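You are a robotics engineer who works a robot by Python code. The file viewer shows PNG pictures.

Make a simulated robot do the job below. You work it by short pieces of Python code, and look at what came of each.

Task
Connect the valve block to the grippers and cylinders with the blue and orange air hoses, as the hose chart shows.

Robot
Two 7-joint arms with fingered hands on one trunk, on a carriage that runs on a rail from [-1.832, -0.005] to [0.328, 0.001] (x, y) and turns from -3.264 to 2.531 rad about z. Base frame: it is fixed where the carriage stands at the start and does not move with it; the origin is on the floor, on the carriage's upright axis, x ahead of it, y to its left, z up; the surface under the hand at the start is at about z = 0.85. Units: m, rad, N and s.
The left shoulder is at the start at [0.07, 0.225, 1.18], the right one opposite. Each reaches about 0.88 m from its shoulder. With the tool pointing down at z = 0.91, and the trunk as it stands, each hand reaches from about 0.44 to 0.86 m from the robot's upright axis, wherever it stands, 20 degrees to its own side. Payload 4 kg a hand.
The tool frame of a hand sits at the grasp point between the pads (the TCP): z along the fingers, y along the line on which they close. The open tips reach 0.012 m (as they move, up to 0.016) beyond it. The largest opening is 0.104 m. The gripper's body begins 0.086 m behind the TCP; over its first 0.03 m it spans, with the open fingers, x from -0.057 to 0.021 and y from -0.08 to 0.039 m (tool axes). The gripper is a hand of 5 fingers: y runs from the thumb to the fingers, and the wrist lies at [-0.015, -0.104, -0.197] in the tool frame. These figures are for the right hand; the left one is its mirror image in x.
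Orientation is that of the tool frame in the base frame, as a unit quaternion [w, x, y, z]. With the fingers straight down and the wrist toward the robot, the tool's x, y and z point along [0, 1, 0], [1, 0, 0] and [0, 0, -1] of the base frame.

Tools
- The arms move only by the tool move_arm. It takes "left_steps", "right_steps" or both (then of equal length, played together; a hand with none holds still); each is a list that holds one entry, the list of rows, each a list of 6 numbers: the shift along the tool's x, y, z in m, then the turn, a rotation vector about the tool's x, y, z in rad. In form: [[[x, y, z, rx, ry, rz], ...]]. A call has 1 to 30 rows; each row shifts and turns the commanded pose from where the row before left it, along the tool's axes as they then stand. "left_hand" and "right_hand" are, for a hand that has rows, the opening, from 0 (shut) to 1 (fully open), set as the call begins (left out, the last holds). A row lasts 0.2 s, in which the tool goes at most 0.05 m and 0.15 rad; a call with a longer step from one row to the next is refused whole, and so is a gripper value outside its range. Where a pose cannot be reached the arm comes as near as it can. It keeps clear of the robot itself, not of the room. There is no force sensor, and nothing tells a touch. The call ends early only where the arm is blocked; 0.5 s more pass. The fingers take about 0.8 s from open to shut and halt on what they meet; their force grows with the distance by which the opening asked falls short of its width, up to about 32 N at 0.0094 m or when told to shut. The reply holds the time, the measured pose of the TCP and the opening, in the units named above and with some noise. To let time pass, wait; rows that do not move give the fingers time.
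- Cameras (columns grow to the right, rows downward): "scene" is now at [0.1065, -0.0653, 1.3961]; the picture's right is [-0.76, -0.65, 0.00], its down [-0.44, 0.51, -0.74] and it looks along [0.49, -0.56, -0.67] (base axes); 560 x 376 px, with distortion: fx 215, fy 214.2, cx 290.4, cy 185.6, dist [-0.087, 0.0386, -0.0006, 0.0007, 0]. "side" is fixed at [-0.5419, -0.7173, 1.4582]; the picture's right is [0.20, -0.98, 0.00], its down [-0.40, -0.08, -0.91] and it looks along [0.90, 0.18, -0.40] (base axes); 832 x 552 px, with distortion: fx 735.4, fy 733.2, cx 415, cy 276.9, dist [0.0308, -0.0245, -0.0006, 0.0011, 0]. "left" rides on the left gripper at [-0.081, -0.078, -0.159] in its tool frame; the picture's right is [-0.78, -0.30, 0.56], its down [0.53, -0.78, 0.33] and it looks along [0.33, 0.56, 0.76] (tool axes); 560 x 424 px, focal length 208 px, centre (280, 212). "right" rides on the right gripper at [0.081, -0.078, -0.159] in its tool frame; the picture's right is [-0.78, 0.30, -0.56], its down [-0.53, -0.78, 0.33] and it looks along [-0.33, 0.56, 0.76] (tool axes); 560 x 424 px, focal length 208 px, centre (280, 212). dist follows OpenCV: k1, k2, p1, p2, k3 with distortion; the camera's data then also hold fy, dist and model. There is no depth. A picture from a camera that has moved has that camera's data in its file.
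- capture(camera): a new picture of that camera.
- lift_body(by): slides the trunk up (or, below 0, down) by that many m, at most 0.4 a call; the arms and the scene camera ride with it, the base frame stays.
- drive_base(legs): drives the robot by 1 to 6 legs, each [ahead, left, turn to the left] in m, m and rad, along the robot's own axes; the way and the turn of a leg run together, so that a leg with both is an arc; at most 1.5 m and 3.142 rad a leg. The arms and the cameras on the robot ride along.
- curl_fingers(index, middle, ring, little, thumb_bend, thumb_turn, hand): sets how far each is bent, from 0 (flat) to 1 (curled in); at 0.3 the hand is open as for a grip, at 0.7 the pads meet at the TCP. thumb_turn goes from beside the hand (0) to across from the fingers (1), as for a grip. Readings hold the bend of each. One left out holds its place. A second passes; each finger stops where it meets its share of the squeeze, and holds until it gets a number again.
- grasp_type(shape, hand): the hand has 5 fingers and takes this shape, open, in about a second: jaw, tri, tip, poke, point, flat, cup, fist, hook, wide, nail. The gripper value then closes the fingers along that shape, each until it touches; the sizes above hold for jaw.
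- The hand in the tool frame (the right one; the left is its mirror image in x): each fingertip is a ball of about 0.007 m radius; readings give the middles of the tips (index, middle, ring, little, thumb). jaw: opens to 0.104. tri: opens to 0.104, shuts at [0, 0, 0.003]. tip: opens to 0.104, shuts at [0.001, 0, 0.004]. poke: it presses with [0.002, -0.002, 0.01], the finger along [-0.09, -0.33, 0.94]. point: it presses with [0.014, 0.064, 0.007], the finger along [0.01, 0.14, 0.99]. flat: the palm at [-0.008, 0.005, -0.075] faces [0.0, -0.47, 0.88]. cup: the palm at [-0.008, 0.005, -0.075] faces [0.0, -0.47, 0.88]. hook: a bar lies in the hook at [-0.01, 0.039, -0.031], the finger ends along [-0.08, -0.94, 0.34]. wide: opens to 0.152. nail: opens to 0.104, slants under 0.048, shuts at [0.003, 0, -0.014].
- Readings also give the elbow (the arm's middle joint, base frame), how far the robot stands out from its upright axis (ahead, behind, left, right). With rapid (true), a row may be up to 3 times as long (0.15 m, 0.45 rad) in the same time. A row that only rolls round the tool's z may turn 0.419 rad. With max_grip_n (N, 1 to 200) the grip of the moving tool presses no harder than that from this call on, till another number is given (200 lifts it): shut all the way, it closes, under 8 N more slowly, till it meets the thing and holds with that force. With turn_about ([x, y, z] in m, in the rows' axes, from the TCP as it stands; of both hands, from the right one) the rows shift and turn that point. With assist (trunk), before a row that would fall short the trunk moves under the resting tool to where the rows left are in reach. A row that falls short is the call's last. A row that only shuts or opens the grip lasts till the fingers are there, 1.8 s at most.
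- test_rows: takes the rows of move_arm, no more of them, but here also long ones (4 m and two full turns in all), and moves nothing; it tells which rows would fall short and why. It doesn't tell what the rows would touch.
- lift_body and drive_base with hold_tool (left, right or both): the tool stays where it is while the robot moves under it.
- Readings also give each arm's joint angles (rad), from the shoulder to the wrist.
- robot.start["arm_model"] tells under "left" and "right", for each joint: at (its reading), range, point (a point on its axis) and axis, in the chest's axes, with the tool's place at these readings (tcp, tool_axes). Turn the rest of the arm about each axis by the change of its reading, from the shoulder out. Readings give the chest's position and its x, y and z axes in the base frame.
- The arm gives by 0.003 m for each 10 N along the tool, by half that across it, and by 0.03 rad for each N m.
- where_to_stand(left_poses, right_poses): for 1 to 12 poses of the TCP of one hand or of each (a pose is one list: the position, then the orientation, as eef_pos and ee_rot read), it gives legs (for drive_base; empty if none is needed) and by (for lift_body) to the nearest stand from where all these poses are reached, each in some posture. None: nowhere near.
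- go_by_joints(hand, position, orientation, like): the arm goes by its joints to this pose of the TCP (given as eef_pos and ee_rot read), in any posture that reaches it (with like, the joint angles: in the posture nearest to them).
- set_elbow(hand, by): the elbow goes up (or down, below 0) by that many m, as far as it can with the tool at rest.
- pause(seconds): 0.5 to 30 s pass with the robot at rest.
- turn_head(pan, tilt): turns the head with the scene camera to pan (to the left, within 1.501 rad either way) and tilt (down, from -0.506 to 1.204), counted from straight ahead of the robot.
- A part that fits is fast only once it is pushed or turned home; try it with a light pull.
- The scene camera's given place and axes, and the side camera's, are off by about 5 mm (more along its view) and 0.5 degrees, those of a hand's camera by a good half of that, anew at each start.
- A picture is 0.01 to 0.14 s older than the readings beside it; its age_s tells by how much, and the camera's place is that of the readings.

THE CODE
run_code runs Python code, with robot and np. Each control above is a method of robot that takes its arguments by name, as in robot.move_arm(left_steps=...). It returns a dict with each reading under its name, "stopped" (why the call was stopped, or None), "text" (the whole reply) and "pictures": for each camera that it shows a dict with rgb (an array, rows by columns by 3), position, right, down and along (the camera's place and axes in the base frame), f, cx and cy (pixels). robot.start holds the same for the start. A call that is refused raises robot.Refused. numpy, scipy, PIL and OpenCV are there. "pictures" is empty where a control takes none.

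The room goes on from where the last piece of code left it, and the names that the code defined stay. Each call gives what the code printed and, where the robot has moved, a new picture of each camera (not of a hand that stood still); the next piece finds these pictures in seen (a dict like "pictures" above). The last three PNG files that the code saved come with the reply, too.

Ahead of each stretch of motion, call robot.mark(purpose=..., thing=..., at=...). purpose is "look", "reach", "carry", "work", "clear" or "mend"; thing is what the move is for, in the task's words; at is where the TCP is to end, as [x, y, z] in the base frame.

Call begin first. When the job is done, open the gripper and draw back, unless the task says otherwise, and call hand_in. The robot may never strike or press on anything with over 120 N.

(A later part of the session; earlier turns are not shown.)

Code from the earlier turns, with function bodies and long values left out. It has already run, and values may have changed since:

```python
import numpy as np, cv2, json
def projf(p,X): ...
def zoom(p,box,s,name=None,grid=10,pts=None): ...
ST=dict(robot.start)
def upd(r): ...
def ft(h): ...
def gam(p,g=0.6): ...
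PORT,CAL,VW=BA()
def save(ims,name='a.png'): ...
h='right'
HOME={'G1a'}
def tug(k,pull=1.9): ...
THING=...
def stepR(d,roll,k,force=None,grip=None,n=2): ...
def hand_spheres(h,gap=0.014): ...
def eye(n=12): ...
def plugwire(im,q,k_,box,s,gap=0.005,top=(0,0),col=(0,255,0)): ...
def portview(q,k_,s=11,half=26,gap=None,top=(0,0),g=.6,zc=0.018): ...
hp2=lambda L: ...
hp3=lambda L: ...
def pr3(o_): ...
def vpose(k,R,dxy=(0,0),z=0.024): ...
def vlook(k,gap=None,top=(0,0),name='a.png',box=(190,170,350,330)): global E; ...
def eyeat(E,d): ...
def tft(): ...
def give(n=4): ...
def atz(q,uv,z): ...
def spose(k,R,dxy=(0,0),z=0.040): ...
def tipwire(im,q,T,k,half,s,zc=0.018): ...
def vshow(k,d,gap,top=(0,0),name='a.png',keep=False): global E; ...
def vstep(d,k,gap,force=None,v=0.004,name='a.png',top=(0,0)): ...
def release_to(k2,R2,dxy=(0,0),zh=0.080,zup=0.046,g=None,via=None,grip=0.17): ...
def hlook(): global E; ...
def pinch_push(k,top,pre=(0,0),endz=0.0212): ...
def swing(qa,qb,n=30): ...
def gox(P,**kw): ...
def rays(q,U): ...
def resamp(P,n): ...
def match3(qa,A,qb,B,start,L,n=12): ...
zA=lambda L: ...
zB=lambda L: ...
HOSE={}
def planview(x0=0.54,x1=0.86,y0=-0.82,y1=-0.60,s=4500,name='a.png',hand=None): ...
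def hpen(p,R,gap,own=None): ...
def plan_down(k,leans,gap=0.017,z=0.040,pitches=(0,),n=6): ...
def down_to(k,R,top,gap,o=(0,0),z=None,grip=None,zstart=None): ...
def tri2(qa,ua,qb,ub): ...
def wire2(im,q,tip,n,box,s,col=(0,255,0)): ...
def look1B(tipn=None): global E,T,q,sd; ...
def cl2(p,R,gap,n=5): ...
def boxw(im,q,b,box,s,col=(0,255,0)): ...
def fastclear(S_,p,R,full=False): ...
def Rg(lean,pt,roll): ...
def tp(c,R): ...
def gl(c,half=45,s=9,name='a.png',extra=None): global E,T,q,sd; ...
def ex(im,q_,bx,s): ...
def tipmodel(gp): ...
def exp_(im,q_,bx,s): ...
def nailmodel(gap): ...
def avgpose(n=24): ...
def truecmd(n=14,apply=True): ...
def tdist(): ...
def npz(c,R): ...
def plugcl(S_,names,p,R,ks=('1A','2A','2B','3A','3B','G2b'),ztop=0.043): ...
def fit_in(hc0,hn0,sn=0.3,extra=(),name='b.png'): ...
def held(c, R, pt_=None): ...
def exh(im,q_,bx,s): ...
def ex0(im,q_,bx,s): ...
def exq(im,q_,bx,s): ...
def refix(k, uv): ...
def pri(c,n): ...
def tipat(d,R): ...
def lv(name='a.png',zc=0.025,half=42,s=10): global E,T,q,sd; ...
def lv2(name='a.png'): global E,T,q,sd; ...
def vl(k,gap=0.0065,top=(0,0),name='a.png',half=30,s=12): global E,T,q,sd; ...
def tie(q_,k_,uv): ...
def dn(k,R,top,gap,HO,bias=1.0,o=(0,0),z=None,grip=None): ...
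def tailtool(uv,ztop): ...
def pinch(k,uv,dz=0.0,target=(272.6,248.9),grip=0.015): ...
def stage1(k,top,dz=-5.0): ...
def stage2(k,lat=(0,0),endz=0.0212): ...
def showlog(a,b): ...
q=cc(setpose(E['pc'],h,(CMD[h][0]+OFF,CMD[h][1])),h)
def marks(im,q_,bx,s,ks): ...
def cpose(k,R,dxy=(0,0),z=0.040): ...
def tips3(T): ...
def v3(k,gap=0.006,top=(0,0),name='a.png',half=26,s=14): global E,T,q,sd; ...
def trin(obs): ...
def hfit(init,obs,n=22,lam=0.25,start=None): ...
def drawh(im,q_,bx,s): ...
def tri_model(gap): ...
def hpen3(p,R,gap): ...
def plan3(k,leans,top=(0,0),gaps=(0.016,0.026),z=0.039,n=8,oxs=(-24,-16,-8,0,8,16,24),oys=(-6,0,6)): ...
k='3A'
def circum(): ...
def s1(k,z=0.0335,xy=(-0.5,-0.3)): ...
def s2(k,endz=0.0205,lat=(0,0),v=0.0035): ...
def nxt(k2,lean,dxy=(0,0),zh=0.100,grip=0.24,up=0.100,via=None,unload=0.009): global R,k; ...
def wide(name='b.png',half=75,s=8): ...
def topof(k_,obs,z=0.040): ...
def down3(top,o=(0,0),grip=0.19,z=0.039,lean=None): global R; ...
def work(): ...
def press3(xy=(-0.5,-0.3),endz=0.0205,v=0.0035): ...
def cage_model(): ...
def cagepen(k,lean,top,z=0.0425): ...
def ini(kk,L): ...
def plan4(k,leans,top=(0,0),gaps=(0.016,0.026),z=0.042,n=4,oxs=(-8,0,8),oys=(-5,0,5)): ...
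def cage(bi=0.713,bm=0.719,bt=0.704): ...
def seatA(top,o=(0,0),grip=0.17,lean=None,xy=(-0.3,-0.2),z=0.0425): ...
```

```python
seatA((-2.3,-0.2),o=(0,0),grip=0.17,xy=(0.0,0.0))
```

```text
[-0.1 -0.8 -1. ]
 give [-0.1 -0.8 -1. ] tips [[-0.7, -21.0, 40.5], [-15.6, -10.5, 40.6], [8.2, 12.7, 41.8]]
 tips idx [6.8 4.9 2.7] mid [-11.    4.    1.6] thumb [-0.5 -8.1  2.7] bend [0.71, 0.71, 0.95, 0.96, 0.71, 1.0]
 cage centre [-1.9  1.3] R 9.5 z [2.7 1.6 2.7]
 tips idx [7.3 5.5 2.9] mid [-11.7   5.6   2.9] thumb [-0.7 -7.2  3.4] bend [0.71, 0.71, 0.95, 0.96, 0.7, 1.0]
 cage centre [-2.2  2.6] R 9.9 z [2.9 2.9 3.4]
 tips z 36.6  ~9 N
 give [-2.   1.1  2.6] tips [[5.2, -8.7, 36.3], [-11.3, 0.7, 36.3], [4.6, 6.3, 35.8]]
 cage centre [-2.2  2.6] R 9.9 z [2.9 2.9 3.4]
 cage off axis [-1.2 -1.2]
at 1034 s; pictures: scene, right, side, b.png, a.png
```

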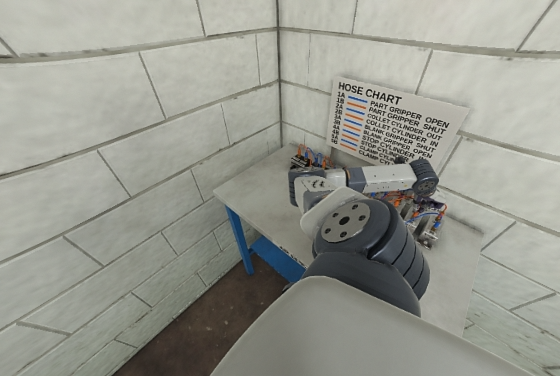

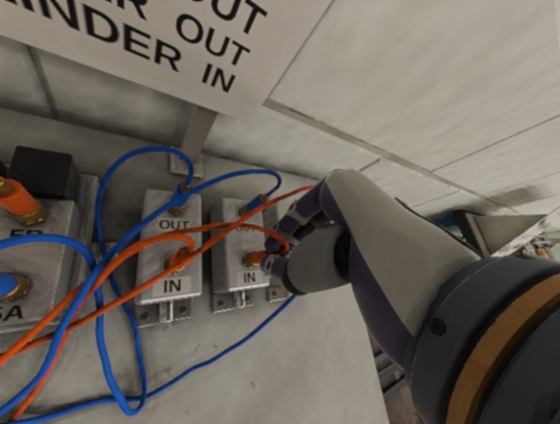

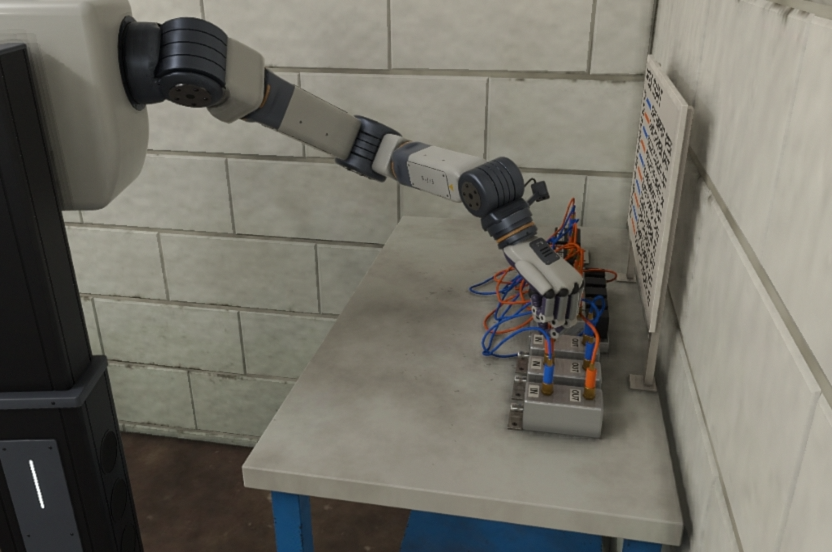

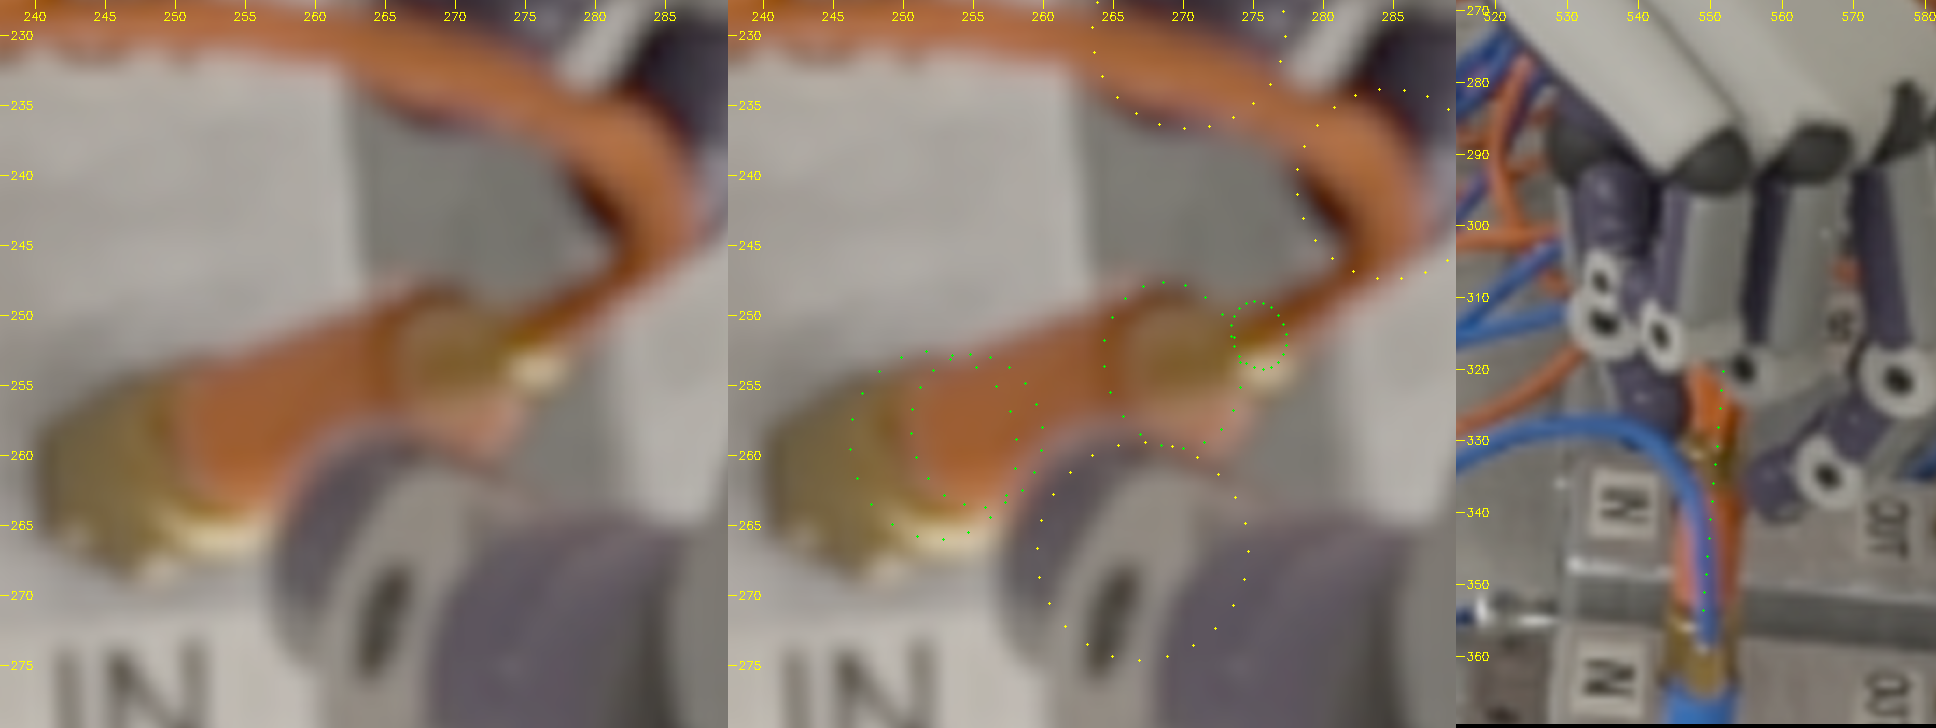

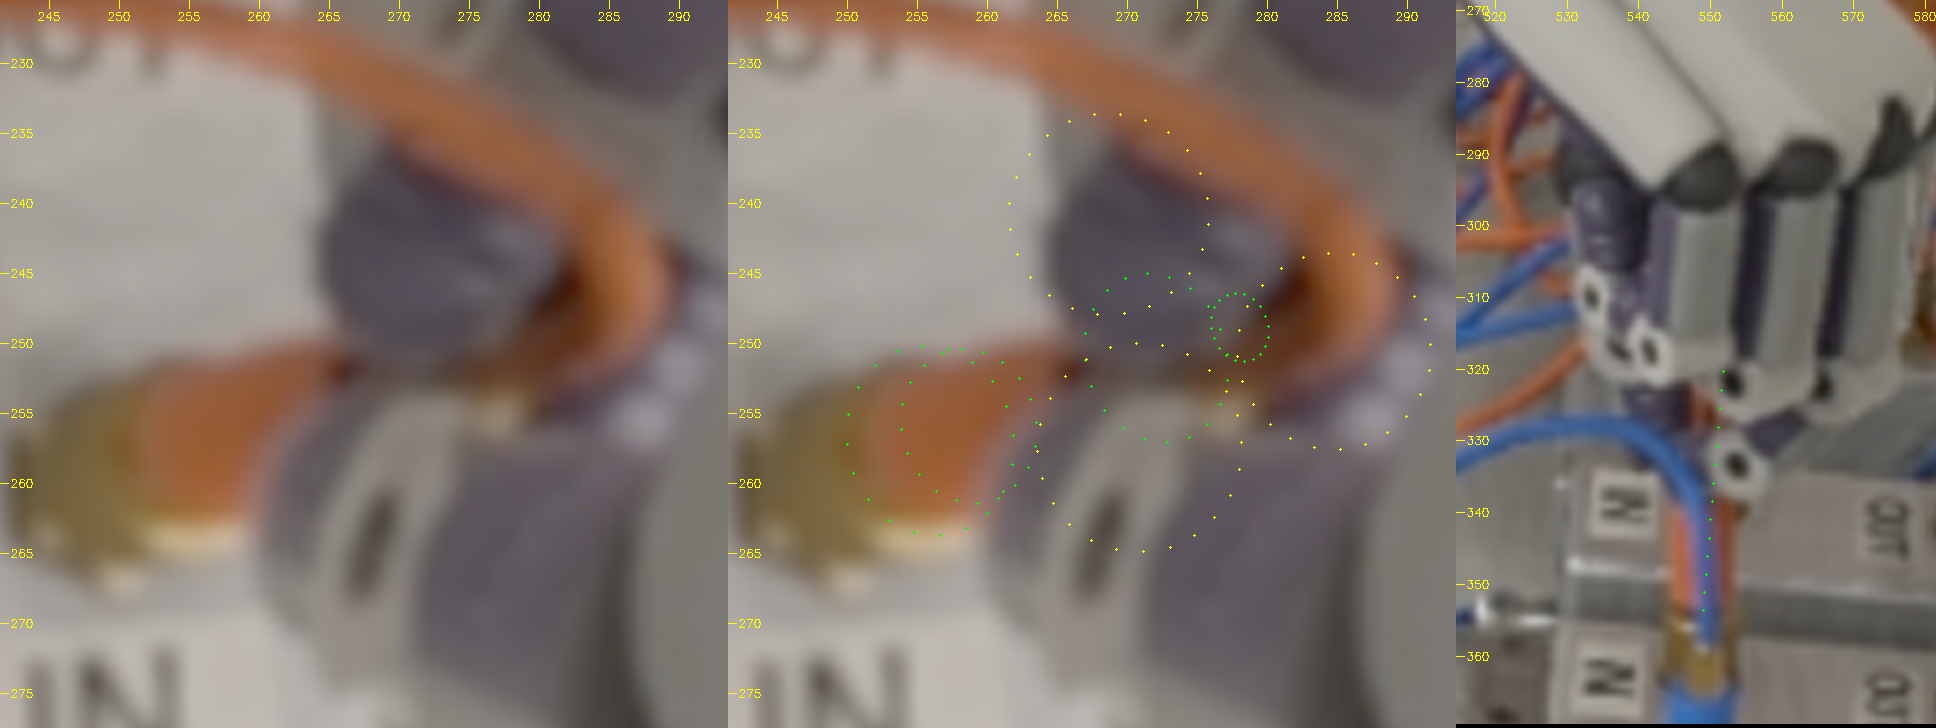

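```python
import inspect
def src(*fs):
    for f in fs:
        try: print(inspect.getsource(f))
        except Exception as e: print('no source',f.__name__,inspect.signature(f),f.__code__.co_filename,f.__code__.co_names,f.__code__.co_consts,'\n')
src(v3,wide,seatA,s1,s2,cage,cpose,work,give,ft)
print(k,HOME,THING)
```

```text
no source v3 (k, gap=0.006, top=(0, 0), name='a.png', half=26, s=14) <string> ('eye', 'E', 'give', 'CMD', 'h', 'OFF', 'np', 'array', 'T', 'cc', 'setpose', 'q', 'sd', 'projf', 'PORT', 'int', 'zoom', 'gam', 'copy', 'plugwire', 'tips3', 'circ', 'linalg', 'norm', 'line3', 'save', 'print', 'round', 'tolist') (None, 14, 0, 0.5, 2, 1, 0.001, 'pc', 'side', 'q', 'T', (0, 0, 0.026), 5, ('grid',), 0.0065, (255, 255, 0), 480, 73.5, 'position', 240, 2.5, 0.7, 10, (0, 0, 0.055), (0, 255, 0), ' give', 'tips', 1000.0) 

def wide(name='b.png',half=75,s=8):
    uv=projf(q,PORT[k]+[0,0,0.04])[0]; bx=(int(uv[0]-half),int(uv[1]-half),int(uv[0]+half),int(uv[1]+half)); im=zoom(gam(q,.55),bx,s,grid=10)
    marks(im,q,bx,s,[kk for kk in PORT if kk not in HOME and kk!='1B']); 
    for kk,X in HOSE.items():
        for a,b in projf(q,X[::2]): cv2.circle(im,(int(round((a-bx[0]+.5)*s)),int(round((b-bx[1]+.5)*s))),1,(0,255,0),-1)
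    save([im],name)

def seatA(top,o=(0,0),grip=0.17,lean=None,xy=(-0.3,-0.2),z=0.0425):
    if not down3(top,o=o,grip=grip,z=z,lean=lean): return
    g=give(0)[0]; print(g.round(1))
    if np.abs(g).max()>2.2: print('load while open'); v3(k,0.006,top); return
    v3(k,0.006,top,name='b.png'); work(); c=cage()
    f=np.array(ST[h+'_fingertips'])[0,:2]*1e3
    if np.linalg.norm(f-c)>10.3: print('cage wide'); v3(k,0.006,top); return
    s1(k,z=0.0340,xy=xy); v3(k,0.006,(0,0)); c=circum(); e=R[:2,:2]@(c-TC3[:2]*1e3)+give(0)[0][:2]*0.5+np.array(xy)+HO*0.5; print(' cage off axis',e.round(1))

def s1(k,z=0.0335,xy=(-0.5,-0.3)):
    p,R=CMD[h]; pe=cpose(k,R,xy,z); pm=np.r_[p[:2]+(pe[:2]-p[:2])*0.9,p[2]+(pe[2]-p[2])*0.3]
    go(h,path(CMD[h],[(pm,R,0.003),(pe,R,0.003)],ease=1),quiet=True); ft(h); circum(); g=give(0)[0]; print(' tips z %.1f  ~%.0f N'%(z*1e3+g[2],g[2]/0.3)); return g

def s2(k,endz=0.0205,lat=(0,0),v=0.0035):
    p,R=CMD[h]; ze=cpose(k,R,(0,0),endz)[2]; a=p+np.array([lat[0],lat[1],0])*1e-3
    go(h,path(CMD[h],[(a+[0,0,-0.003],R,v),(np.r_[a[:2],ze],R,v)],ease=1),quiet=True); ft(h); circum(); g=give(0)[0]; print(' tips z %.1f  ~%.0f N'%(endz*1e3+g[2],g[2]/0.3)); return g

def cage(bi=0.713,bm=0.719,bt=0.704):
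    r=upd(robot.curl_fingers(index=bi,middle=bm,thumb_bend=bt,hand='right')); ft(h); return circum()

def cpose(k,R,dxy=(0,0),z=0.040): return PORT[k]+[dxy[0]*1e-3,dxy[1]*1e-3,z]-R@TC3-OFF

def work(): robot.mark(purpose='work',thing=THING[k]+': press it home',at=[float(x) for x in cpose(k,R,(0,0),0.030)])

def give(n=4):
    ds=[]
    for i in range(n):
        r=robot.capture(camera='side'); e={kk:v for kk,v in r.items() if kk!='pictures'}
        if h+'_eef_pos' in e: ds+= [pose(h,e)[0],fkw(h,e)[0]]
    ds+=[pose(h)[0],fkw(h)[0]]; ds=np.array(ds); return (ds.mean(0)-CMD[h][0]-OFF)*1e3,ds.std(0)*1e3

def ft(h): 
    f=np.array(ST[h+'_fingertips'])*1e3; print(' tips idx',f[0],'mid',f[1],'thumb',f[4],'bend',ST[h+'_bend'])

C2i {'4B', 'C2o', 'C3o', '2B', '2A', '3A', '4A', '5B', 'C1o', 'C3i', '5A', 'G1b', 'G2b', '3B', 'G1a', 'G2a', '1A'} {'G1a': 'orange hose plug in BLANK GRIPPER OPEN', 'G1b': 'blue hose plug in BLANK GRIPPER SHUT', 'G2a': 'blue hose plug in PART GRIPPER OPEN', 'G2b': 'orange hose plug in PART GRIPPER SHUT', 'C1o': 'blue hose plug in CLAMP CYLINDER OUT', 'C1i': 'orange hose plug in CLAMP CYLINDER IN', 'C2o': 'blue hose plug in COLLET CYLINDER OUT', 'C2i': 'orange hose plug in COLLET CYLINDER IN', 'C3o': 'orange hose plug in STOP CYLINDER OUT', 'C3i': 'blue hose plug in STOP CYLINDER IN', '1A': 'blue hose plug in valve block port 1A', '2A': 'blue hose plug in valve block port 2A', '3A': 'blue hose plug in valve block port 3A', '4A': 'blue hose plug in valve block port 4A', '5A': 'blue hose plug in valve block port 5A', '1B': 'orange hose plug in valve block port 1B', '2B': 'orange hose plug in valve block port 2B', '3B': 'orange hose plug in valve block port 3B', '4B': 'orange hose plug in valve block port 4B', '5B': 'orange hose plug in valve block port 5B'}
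at 1034 s; pictures: none, as the robot has not moved
```

```python
v3(k,0.006,(0,0)); wide(); ft(h); print(circum()); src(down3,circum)
```

```text
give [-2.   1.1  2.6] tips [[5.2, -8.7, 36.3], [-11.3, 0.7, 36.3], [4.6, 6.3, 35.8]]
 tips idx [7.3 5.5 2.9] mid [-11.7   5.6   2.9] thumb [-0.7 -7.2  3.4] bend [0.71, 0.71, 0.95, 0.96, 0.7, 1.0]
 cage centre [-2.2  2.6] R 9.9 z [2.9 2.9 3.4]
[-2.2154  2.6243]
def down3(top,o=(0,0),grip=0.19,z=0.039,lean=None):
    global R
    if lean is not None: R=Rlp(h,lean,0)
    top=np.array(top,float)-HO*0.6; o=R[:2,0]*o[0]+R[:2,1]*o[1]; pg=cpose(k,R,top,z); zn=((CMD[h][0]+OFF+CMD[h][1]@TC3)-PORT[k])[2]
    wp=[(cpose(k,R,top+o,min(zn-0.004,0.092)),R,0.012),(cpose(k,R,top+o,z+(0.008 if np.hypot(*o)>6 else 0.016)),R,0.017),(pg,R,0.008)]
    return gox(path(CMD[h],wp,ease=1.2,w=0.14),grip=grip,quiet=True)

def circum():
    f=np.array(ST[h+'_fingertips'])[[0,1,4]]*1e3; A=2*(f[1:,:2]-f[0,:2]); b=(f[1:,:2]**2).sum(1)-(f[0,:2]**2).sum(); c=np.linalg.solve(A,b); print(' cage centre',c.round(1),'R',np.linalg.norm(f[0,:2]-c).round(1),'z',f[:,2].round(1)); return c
at 1034 s; pictures: a.png, b.png
```

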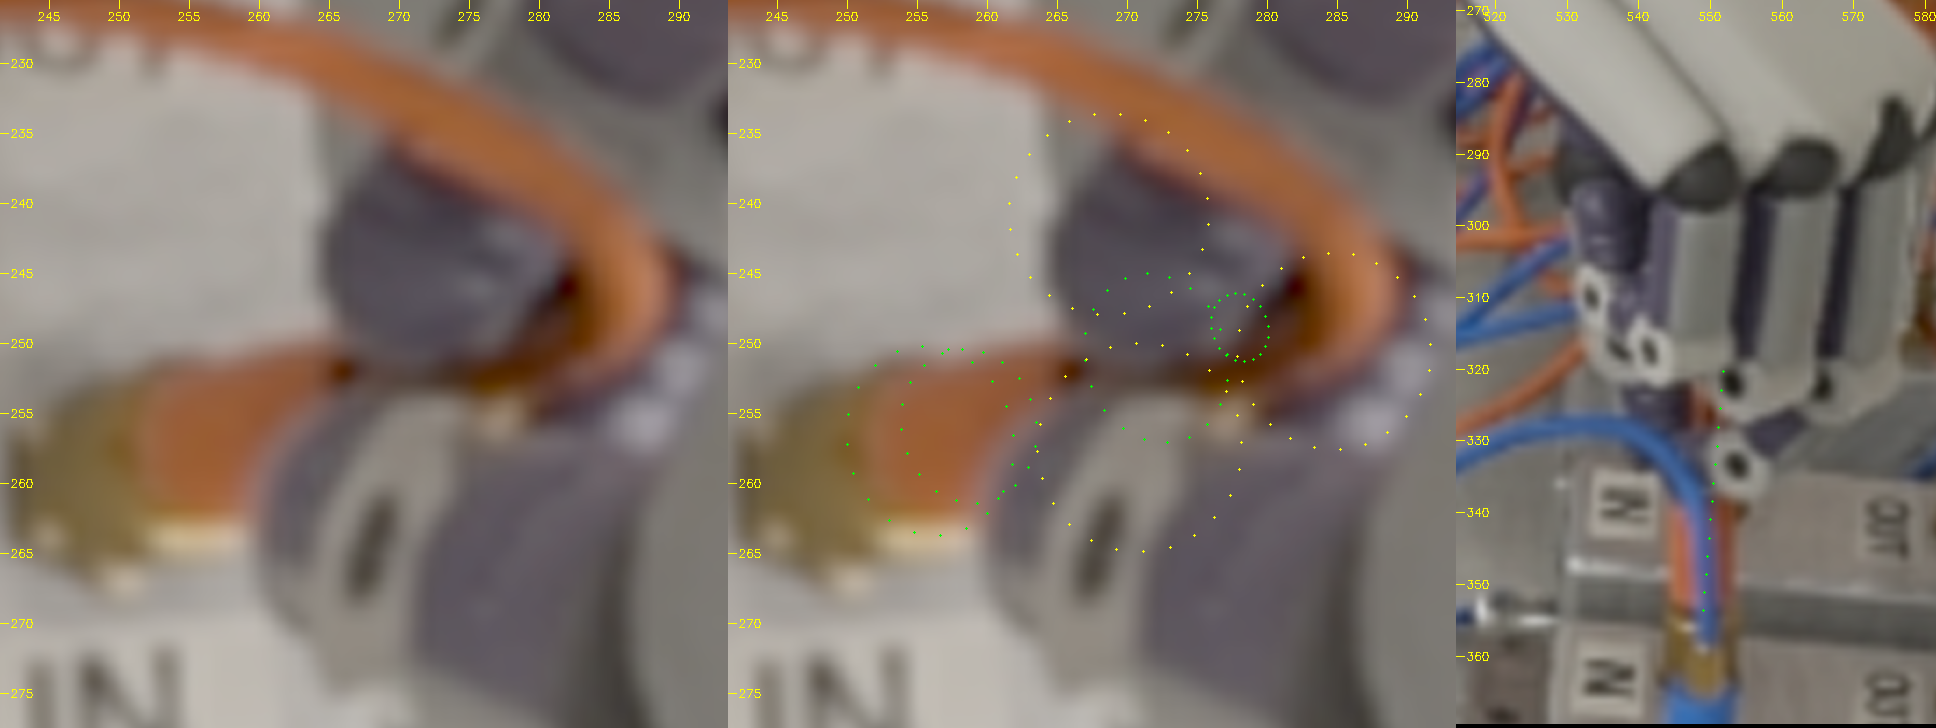

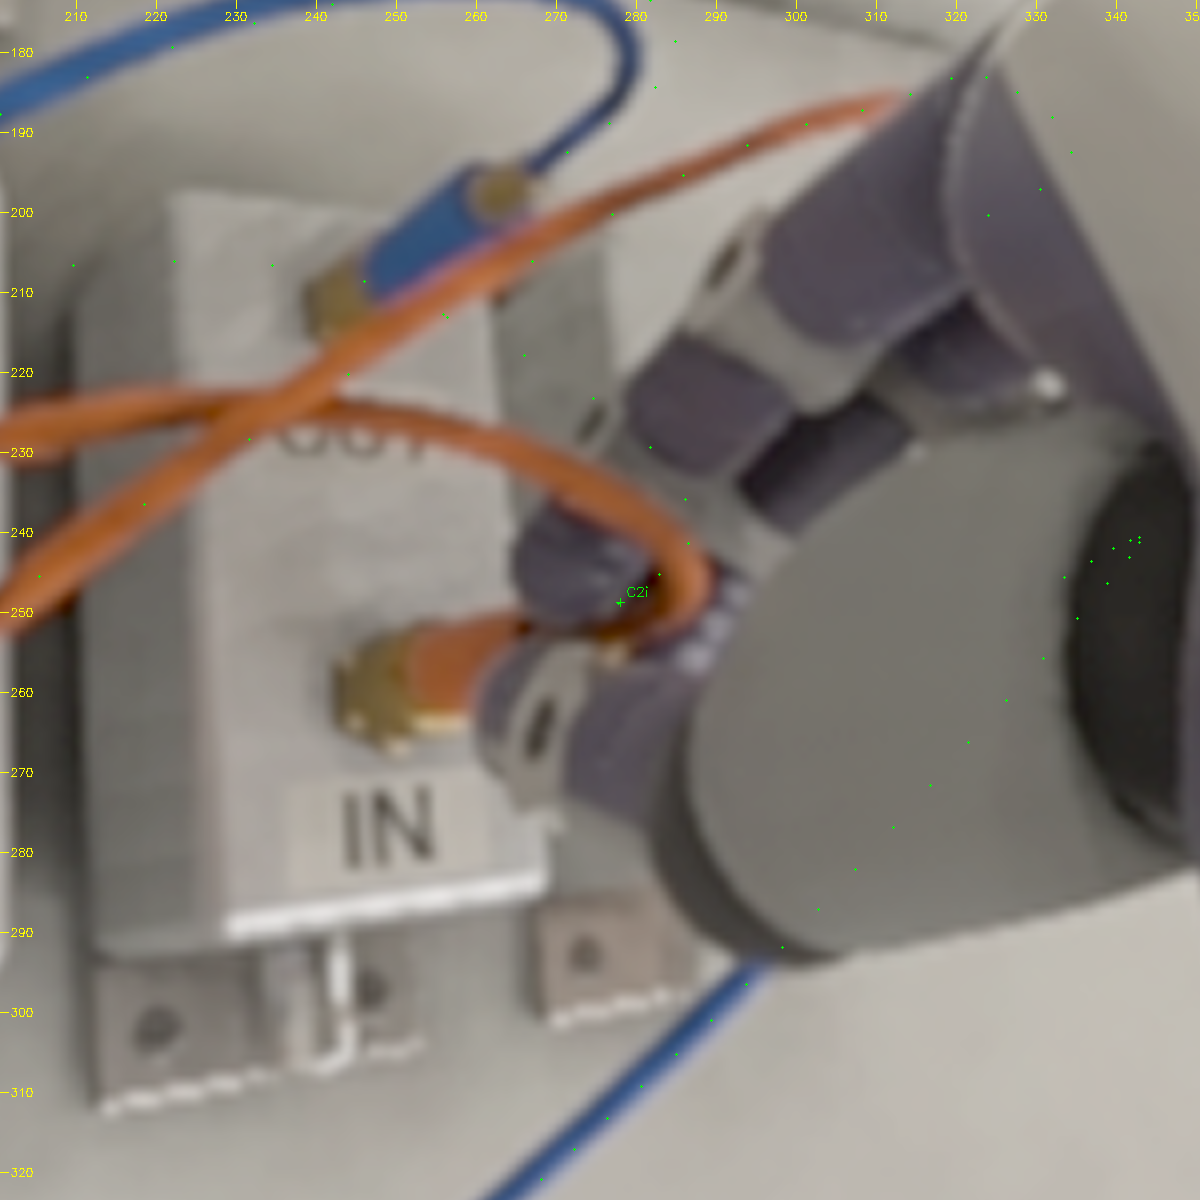

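```python
F=[];Gv=[]
for i in range(3):
    upd(robot.pause(seconds=0.5)); F.append(np.array(ST[h+'_fingertips'])[[0,1,4]]*1e3); Gv.append(give(0)[0]); ft(h)
print(np.mean(F,0).round(1),np.mean(Gv,0).round(1))
```

```text
tips idx [6.1 7.5 3. ] mid [-11.5   4.4   2.1] thumb [ 0.1 -7.   2.9] bend [0.7, 0.71, 0.95, 0.96, 0.7, 1.0]
 tips idx [6.1 7.5 3. ] mid [-11.5   4.4   2.1] thumb [ 0.1 -7.   2.9] bend [0.7, 0.71, 0.95, 0.96, 0.7, 1.0]
 tips idx [6.1 7.5 3. ] mid [-11.5   4.4   2.1] thumb [ 0.1 -7.   2.9] bend [0.7, 0.71, 0.95, 0.96, 0.7, 1.0]
[[  6.1   7.5   3. ]
 [-11.5   4.4   2.1]
 [  0.1  -7.    2.9]] [-1.1  1.3  2.7]
at 1035 s; pictures: scene, side
```

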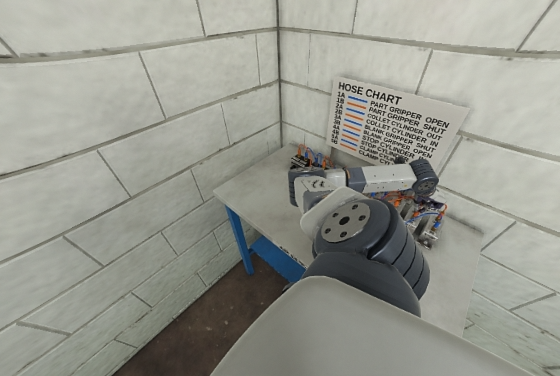

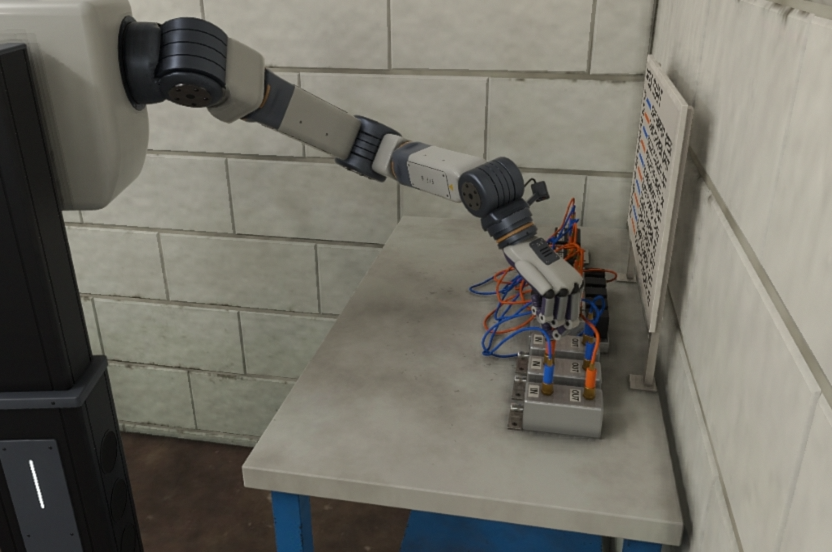

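```python
work(); g=s2(k,lat=(-0.4,-0.8),v=0.004,endz=0.0205); v3(k,0.0,(0,0))
```

```text
tips idx [5.6 4.4 2.3] mid [-10.7   1.4   1. ] thumb [-0.1 -9.3  4.1] bend [0.71, 0.72, 0.95, 0.96, 0.7, 1.0]
 cage centre [-1.9 -0.5] R 9.0 z [2.3 1.  4.1]
 tips z 32.2  ~39 N
 give [-1.  -0.5 11.7] tips [[4.4, -8.5, 32.5], [-8.3, 2.2, 33.8], [6.3, 6.2, 30.7]]
at 1037 s; pictures: scene, right, side, a.png
```

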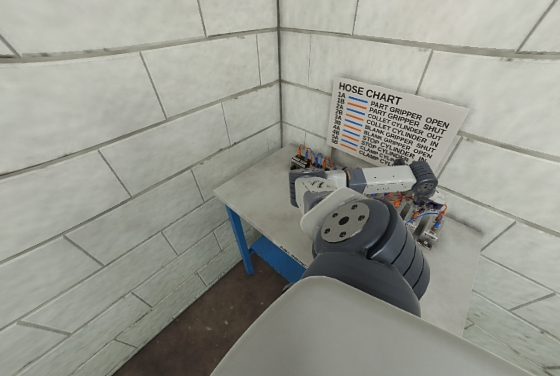

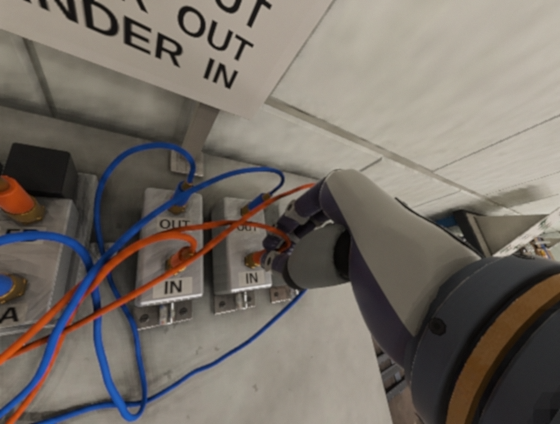

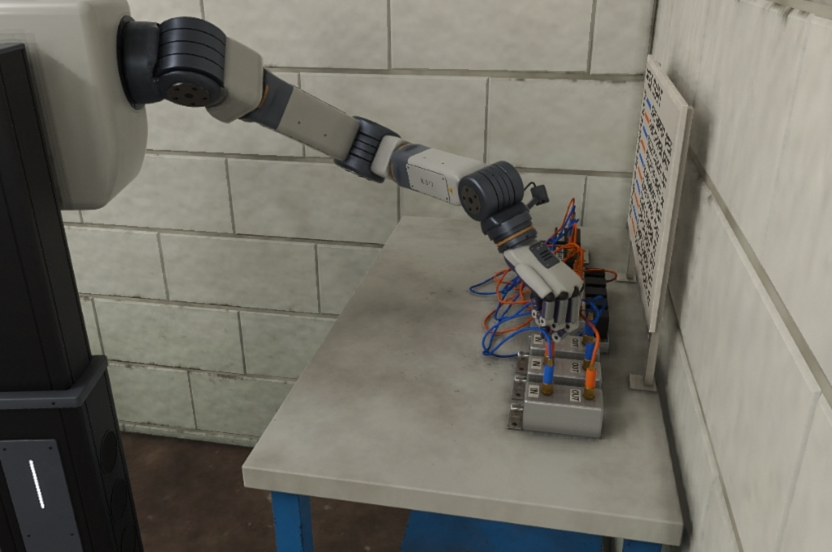

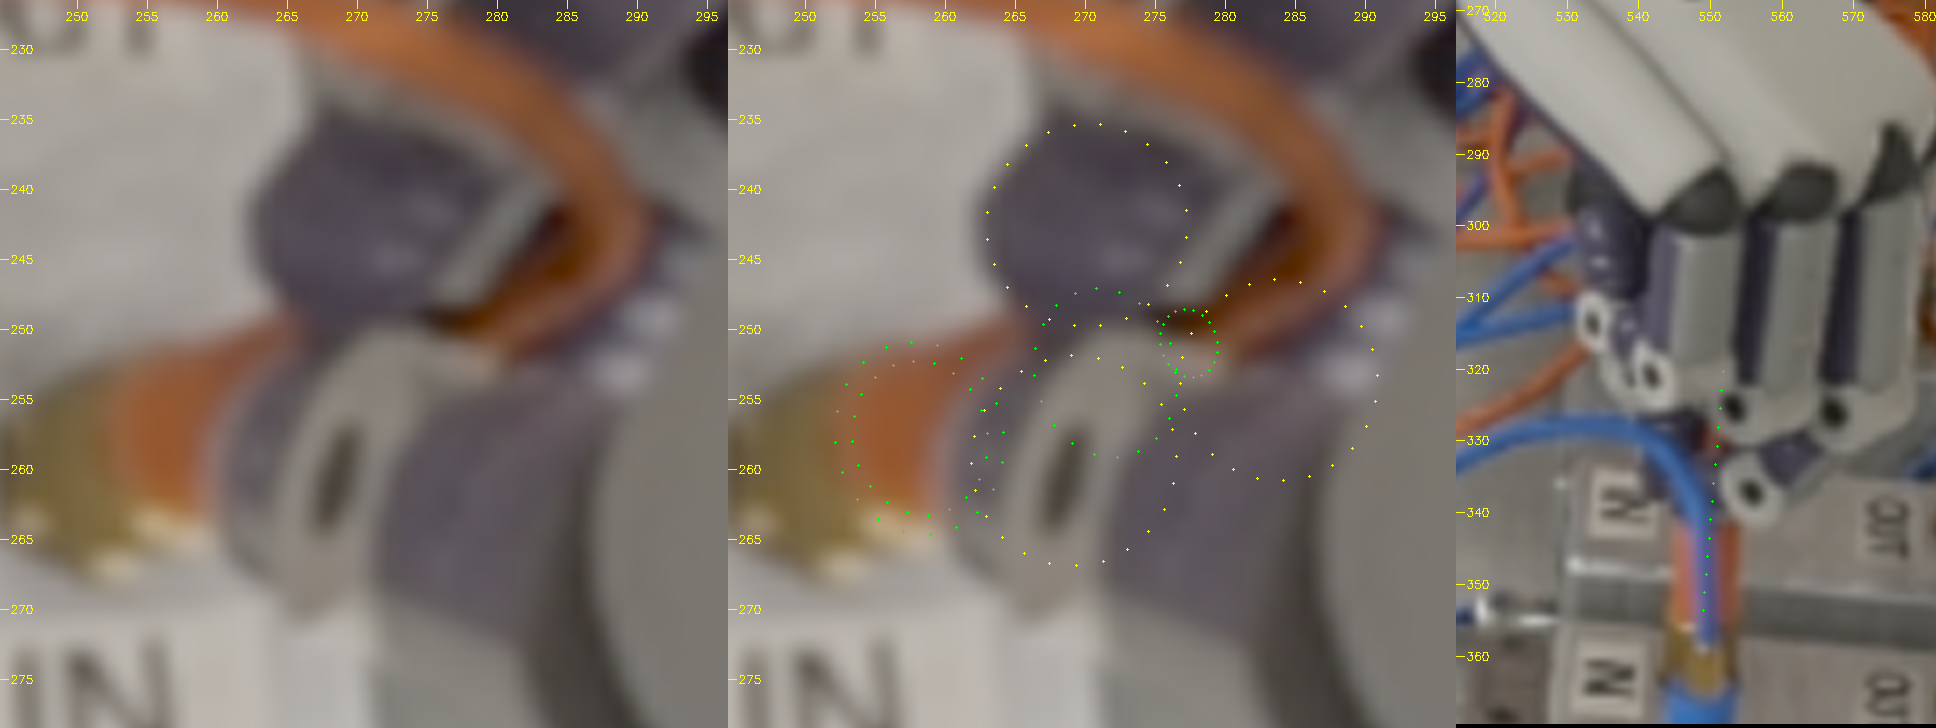

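```python
HOME.add('C2i'); qP=q
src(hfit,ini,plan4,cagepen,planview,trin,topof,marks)
print({kk:len(v) for kk,v in HOSE.items()})
for kk,X in HOSE.items(): print(kk,((X[::6]-PORT['C1i'])*1e3).round(0).tolist())
uv=projf(q,PORT['C1i']+[0,0,0.04])[0]; print(uv)
bx=(60,150,330,380); im=zoom(gam(q,.55),bx,6,grid=10); marks(im,q,bx,6,['C1i']); save([im],'a.png')
```

```text
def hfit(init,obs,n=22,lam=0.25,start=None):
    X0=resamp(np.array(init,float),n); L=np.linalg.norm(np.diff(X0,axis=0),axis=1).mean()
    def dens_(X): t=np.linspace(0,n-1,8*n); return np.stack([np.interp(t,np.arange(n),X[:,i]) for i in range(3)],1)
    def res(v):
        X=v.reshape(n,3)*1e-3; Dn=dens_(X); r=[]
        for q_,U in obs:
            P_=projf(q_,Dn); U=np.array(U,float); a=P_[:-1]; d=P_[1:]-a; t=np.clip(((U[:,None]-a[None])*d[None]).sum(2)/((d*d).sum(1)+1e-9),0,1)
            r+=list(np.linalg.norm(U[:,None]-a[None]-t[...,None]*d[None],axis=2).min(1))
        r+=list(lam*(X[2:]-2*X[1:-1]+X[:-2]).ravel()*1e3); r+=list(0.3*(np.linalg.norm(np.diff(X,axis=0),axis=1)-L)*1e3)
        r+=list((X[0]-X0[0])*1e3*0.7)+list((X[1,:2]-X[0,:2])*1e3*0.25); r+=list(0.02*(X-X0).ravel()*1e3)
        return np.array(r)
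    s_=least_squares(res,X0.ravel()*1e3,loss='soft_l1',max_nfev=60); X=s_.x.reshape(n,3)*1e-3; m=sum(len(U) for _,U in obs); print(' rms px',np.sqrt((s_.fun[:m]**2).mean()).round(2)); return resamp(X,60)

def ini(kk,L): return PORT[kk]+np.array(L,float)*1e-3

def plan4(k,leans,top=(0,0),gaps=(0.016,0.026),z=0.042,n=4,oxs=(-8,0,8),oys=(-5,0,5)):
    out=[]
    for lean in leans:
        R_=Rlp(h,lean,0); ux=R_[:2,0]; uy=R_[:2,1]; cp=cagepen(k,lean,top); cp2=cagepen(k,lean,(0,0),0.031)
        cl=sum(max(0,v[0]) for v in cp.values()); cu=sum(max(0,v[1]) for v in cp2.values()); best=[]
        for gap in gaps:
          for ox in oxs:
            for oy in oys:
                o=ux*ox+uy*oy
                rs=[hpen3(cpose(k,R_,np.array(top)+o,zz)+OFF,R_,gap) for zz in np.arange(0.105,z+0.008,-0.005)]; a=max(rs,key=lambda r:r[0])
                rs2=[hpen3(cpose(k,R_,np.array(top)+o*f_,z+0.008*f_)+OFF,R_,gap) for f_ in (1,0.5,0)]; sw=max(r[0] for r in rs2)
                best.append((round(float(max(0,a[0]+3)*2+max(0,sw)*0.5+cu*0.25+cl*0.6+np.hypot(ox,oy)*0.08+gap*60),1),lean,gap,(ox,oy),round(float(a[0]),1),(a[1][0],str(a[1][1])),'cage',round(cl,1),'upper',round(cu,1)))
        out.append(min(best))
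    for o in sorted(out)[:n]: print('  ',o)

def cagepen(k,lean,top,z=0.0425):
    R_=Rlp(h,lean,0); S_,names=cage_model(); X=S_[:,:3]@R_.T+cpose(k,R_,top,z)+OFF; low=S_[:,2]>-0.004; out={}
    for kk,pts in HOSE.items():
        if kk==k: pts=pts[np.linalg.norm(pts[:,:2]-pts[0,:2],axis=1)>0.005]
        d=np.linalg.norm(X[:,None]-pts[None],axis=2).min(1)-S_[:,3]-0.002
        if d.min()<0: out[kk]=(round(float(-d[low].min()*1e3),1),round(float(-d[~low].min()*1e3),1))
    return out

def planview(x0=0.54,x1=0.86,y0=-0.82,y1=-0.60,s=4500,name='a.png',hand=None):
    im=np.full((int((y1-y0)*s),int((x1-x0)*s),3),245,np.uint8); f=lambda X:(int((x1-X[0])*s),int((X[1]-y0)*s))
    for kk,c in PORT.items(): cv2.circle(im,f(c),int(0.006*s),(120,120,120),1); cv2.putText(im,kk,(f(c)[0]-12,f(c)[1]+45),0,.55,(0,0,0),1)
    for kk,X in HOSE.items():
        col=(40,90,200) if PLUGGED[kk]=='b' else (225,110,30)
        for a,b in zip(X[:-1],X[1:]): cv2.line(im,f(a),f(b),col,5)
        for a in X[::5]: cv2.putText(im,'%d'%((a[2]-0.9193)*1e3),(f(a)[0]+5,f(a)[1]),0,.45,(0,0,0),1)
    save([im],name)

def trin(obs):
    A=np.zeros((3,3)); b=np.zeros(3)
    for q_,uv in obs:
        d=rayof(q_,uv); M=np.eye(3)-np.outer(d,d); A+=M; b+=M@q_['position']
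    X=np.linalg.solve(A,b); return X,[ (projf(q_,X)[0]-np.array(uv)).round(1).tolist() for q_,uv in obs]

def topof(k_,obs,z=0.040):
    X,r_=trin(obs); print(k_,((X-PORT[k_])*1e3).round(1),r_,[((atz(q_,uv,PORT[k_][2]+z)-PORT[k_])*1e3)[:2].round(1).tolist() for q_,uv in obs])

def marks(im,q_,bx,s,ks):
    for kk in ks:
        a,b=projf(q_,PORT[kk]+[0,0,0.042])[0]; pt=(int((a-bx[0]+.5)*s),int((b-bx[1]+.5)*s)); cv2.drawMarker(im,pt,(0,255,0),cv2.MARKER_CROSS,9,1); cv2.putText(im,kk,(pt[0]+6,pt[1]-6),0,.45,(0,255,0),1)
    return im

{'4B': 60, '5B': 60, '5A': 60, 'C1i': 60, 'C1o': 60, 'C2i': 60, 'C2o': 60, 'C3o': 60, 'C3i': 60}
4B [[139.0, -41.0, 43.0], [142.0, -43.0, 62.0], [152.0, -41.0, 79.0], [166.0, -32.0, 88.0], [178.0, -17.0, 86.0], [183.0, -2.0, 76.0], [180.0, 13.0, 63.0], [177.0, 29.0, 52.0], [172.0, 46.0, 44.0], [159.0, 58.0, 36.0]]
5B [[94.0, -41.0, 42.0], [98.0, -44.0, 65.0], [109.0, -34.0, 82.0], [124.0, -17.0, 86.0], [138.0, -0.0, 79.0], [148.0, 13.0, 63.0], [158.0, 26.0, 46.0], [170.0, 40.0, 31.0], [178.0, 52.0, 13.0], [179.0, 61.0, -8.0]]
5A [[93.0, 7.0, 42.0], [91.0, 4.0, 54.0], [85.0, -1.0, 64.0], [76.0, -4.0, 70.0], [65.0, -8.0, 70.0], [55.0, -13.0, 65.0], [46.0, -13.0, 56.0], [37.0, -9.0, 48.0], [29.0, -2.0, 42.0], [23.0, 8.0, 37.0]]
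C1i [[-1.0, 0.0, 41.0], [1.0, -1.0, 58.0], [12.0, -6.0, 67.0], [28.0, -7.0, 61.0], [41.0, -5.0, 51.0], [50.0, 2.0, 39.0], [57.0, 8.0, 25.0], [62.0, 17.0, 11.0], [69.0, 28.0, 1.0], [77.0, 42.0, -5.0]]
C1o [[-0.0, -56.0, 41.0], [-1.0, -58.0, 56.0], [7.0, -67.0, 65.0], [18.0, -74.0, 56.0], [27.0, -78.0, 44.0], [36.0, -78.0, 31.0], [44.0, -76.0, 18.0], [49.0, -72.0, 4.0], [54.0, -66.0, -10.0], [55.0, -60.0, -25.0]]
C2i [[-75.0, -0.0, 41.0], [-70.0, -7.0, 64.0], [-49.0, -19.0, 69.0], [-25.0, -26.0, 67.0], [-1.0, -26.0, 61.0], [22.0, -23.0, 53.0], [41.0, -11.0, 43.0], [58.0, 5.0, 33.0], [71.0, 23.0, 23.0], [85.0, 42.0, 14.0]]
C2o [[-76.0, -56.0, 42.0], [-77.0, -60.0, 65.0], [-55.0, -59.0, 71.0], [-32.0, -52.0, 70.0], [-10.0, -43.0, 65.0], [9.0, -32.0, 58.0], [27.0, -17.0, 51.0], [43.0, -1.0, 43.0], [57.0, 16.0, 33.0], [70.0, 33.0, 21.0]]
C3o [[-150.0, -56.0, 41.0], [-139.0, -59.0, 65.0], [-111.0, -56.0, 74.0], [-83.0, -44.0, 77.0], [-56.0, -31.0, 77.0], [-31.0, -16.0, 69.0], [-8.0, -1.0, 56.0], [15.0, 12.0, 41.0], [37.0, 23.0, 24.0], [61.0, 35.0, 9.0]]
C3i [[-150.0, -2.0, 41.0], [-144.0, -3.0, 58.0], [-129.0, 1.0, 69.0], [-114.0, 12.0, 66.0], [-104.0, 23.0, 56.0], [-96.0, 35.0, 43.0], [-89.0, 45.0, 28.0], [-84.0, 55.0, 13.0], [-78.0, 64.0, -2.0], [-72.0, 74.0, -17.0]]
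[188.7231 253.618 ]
at 1037 s; pictures: a.png
```

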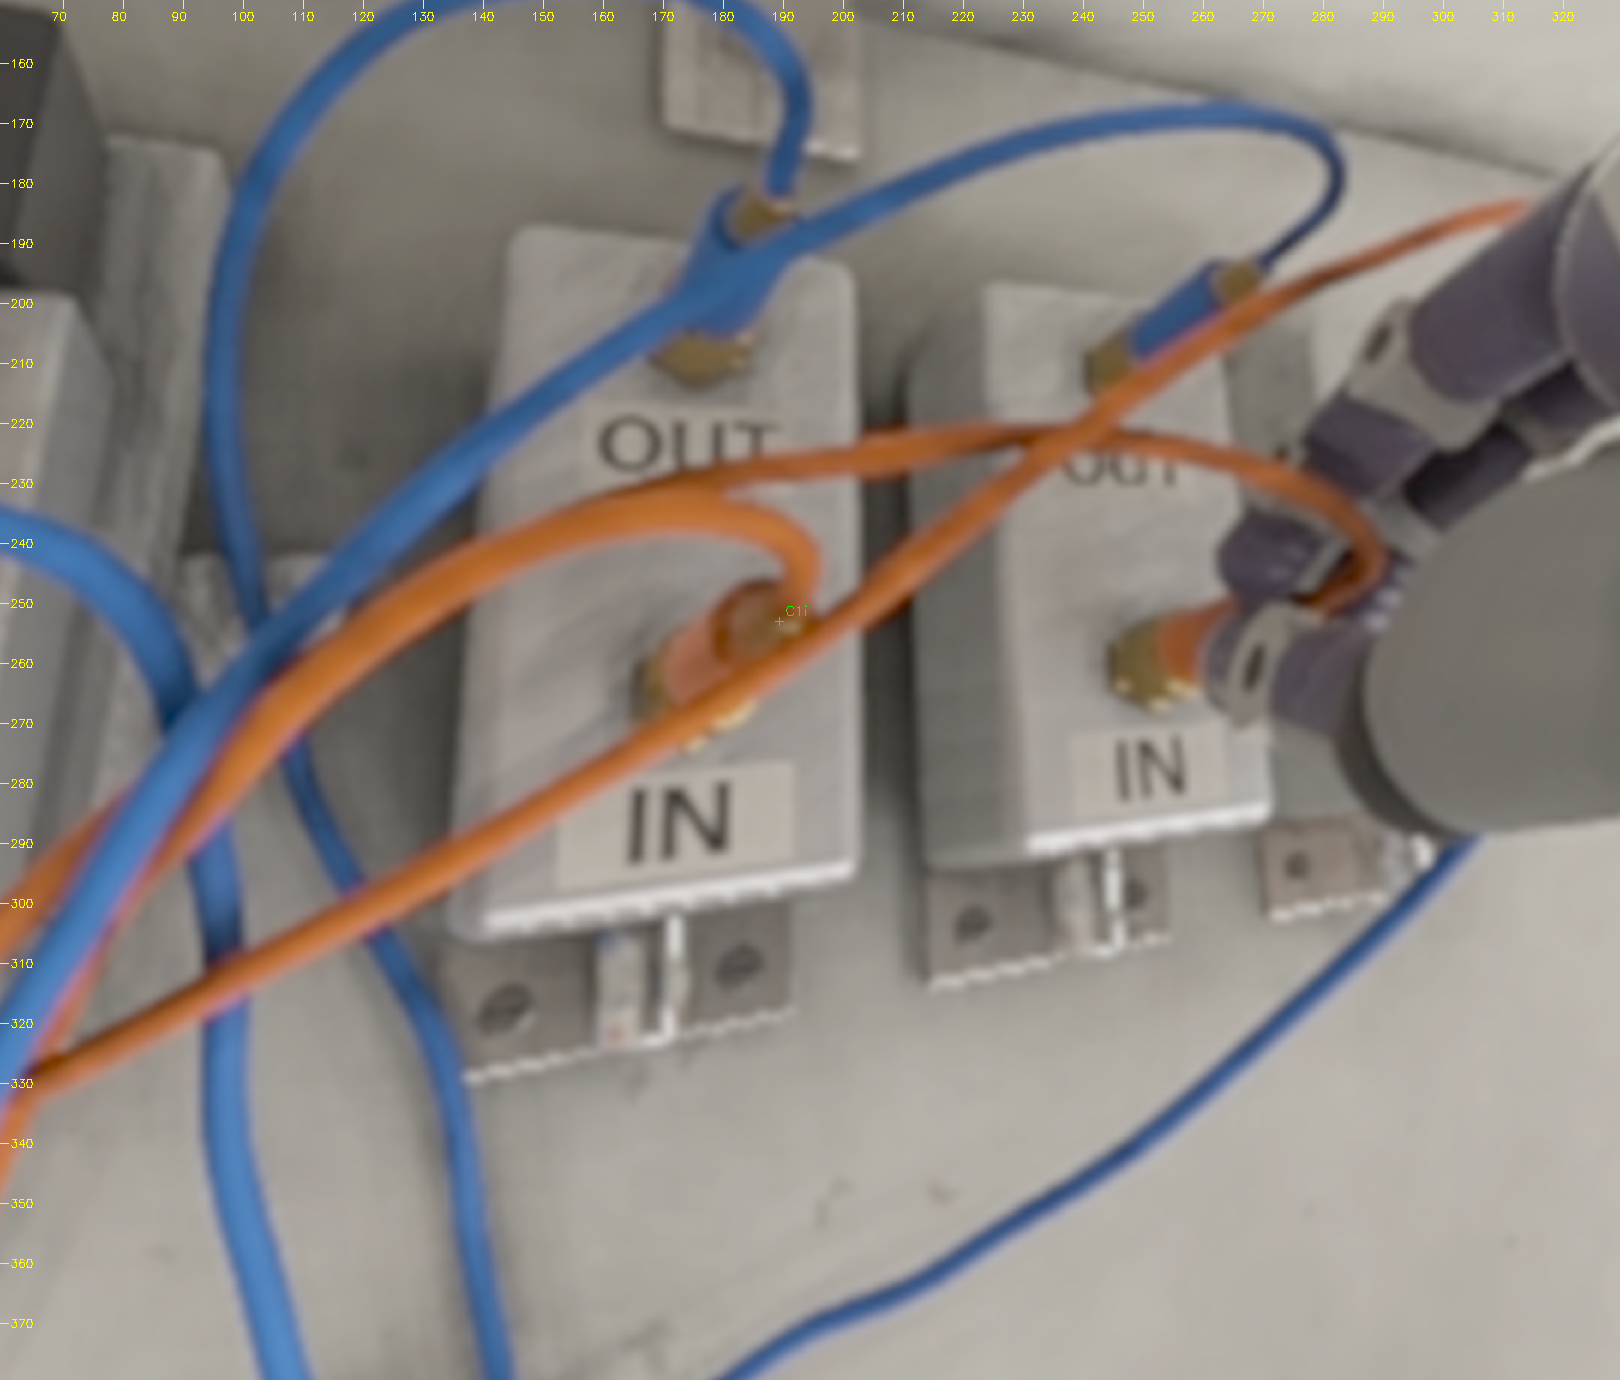

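```python
ok=nxt('C1i',25,dxy=(3,-7),zh=0.098,grip=0.19,up=0.098,unload=0.011)
if ok: v3(k,0.006,(0,0)); qQ=q; wide(half=110,s=6)
```

```text
13 rows; clear (0.0622, 'C2', 'index')
 give [-0.1  0.4 -1.2] tips [[20.5, -17.0, 96.1], [4.3, -24.7, 95.6], [-2.2, 10.8, 97.2]]
at 1040 s; pictures: scene, right, left, side, a.png, b.png
```

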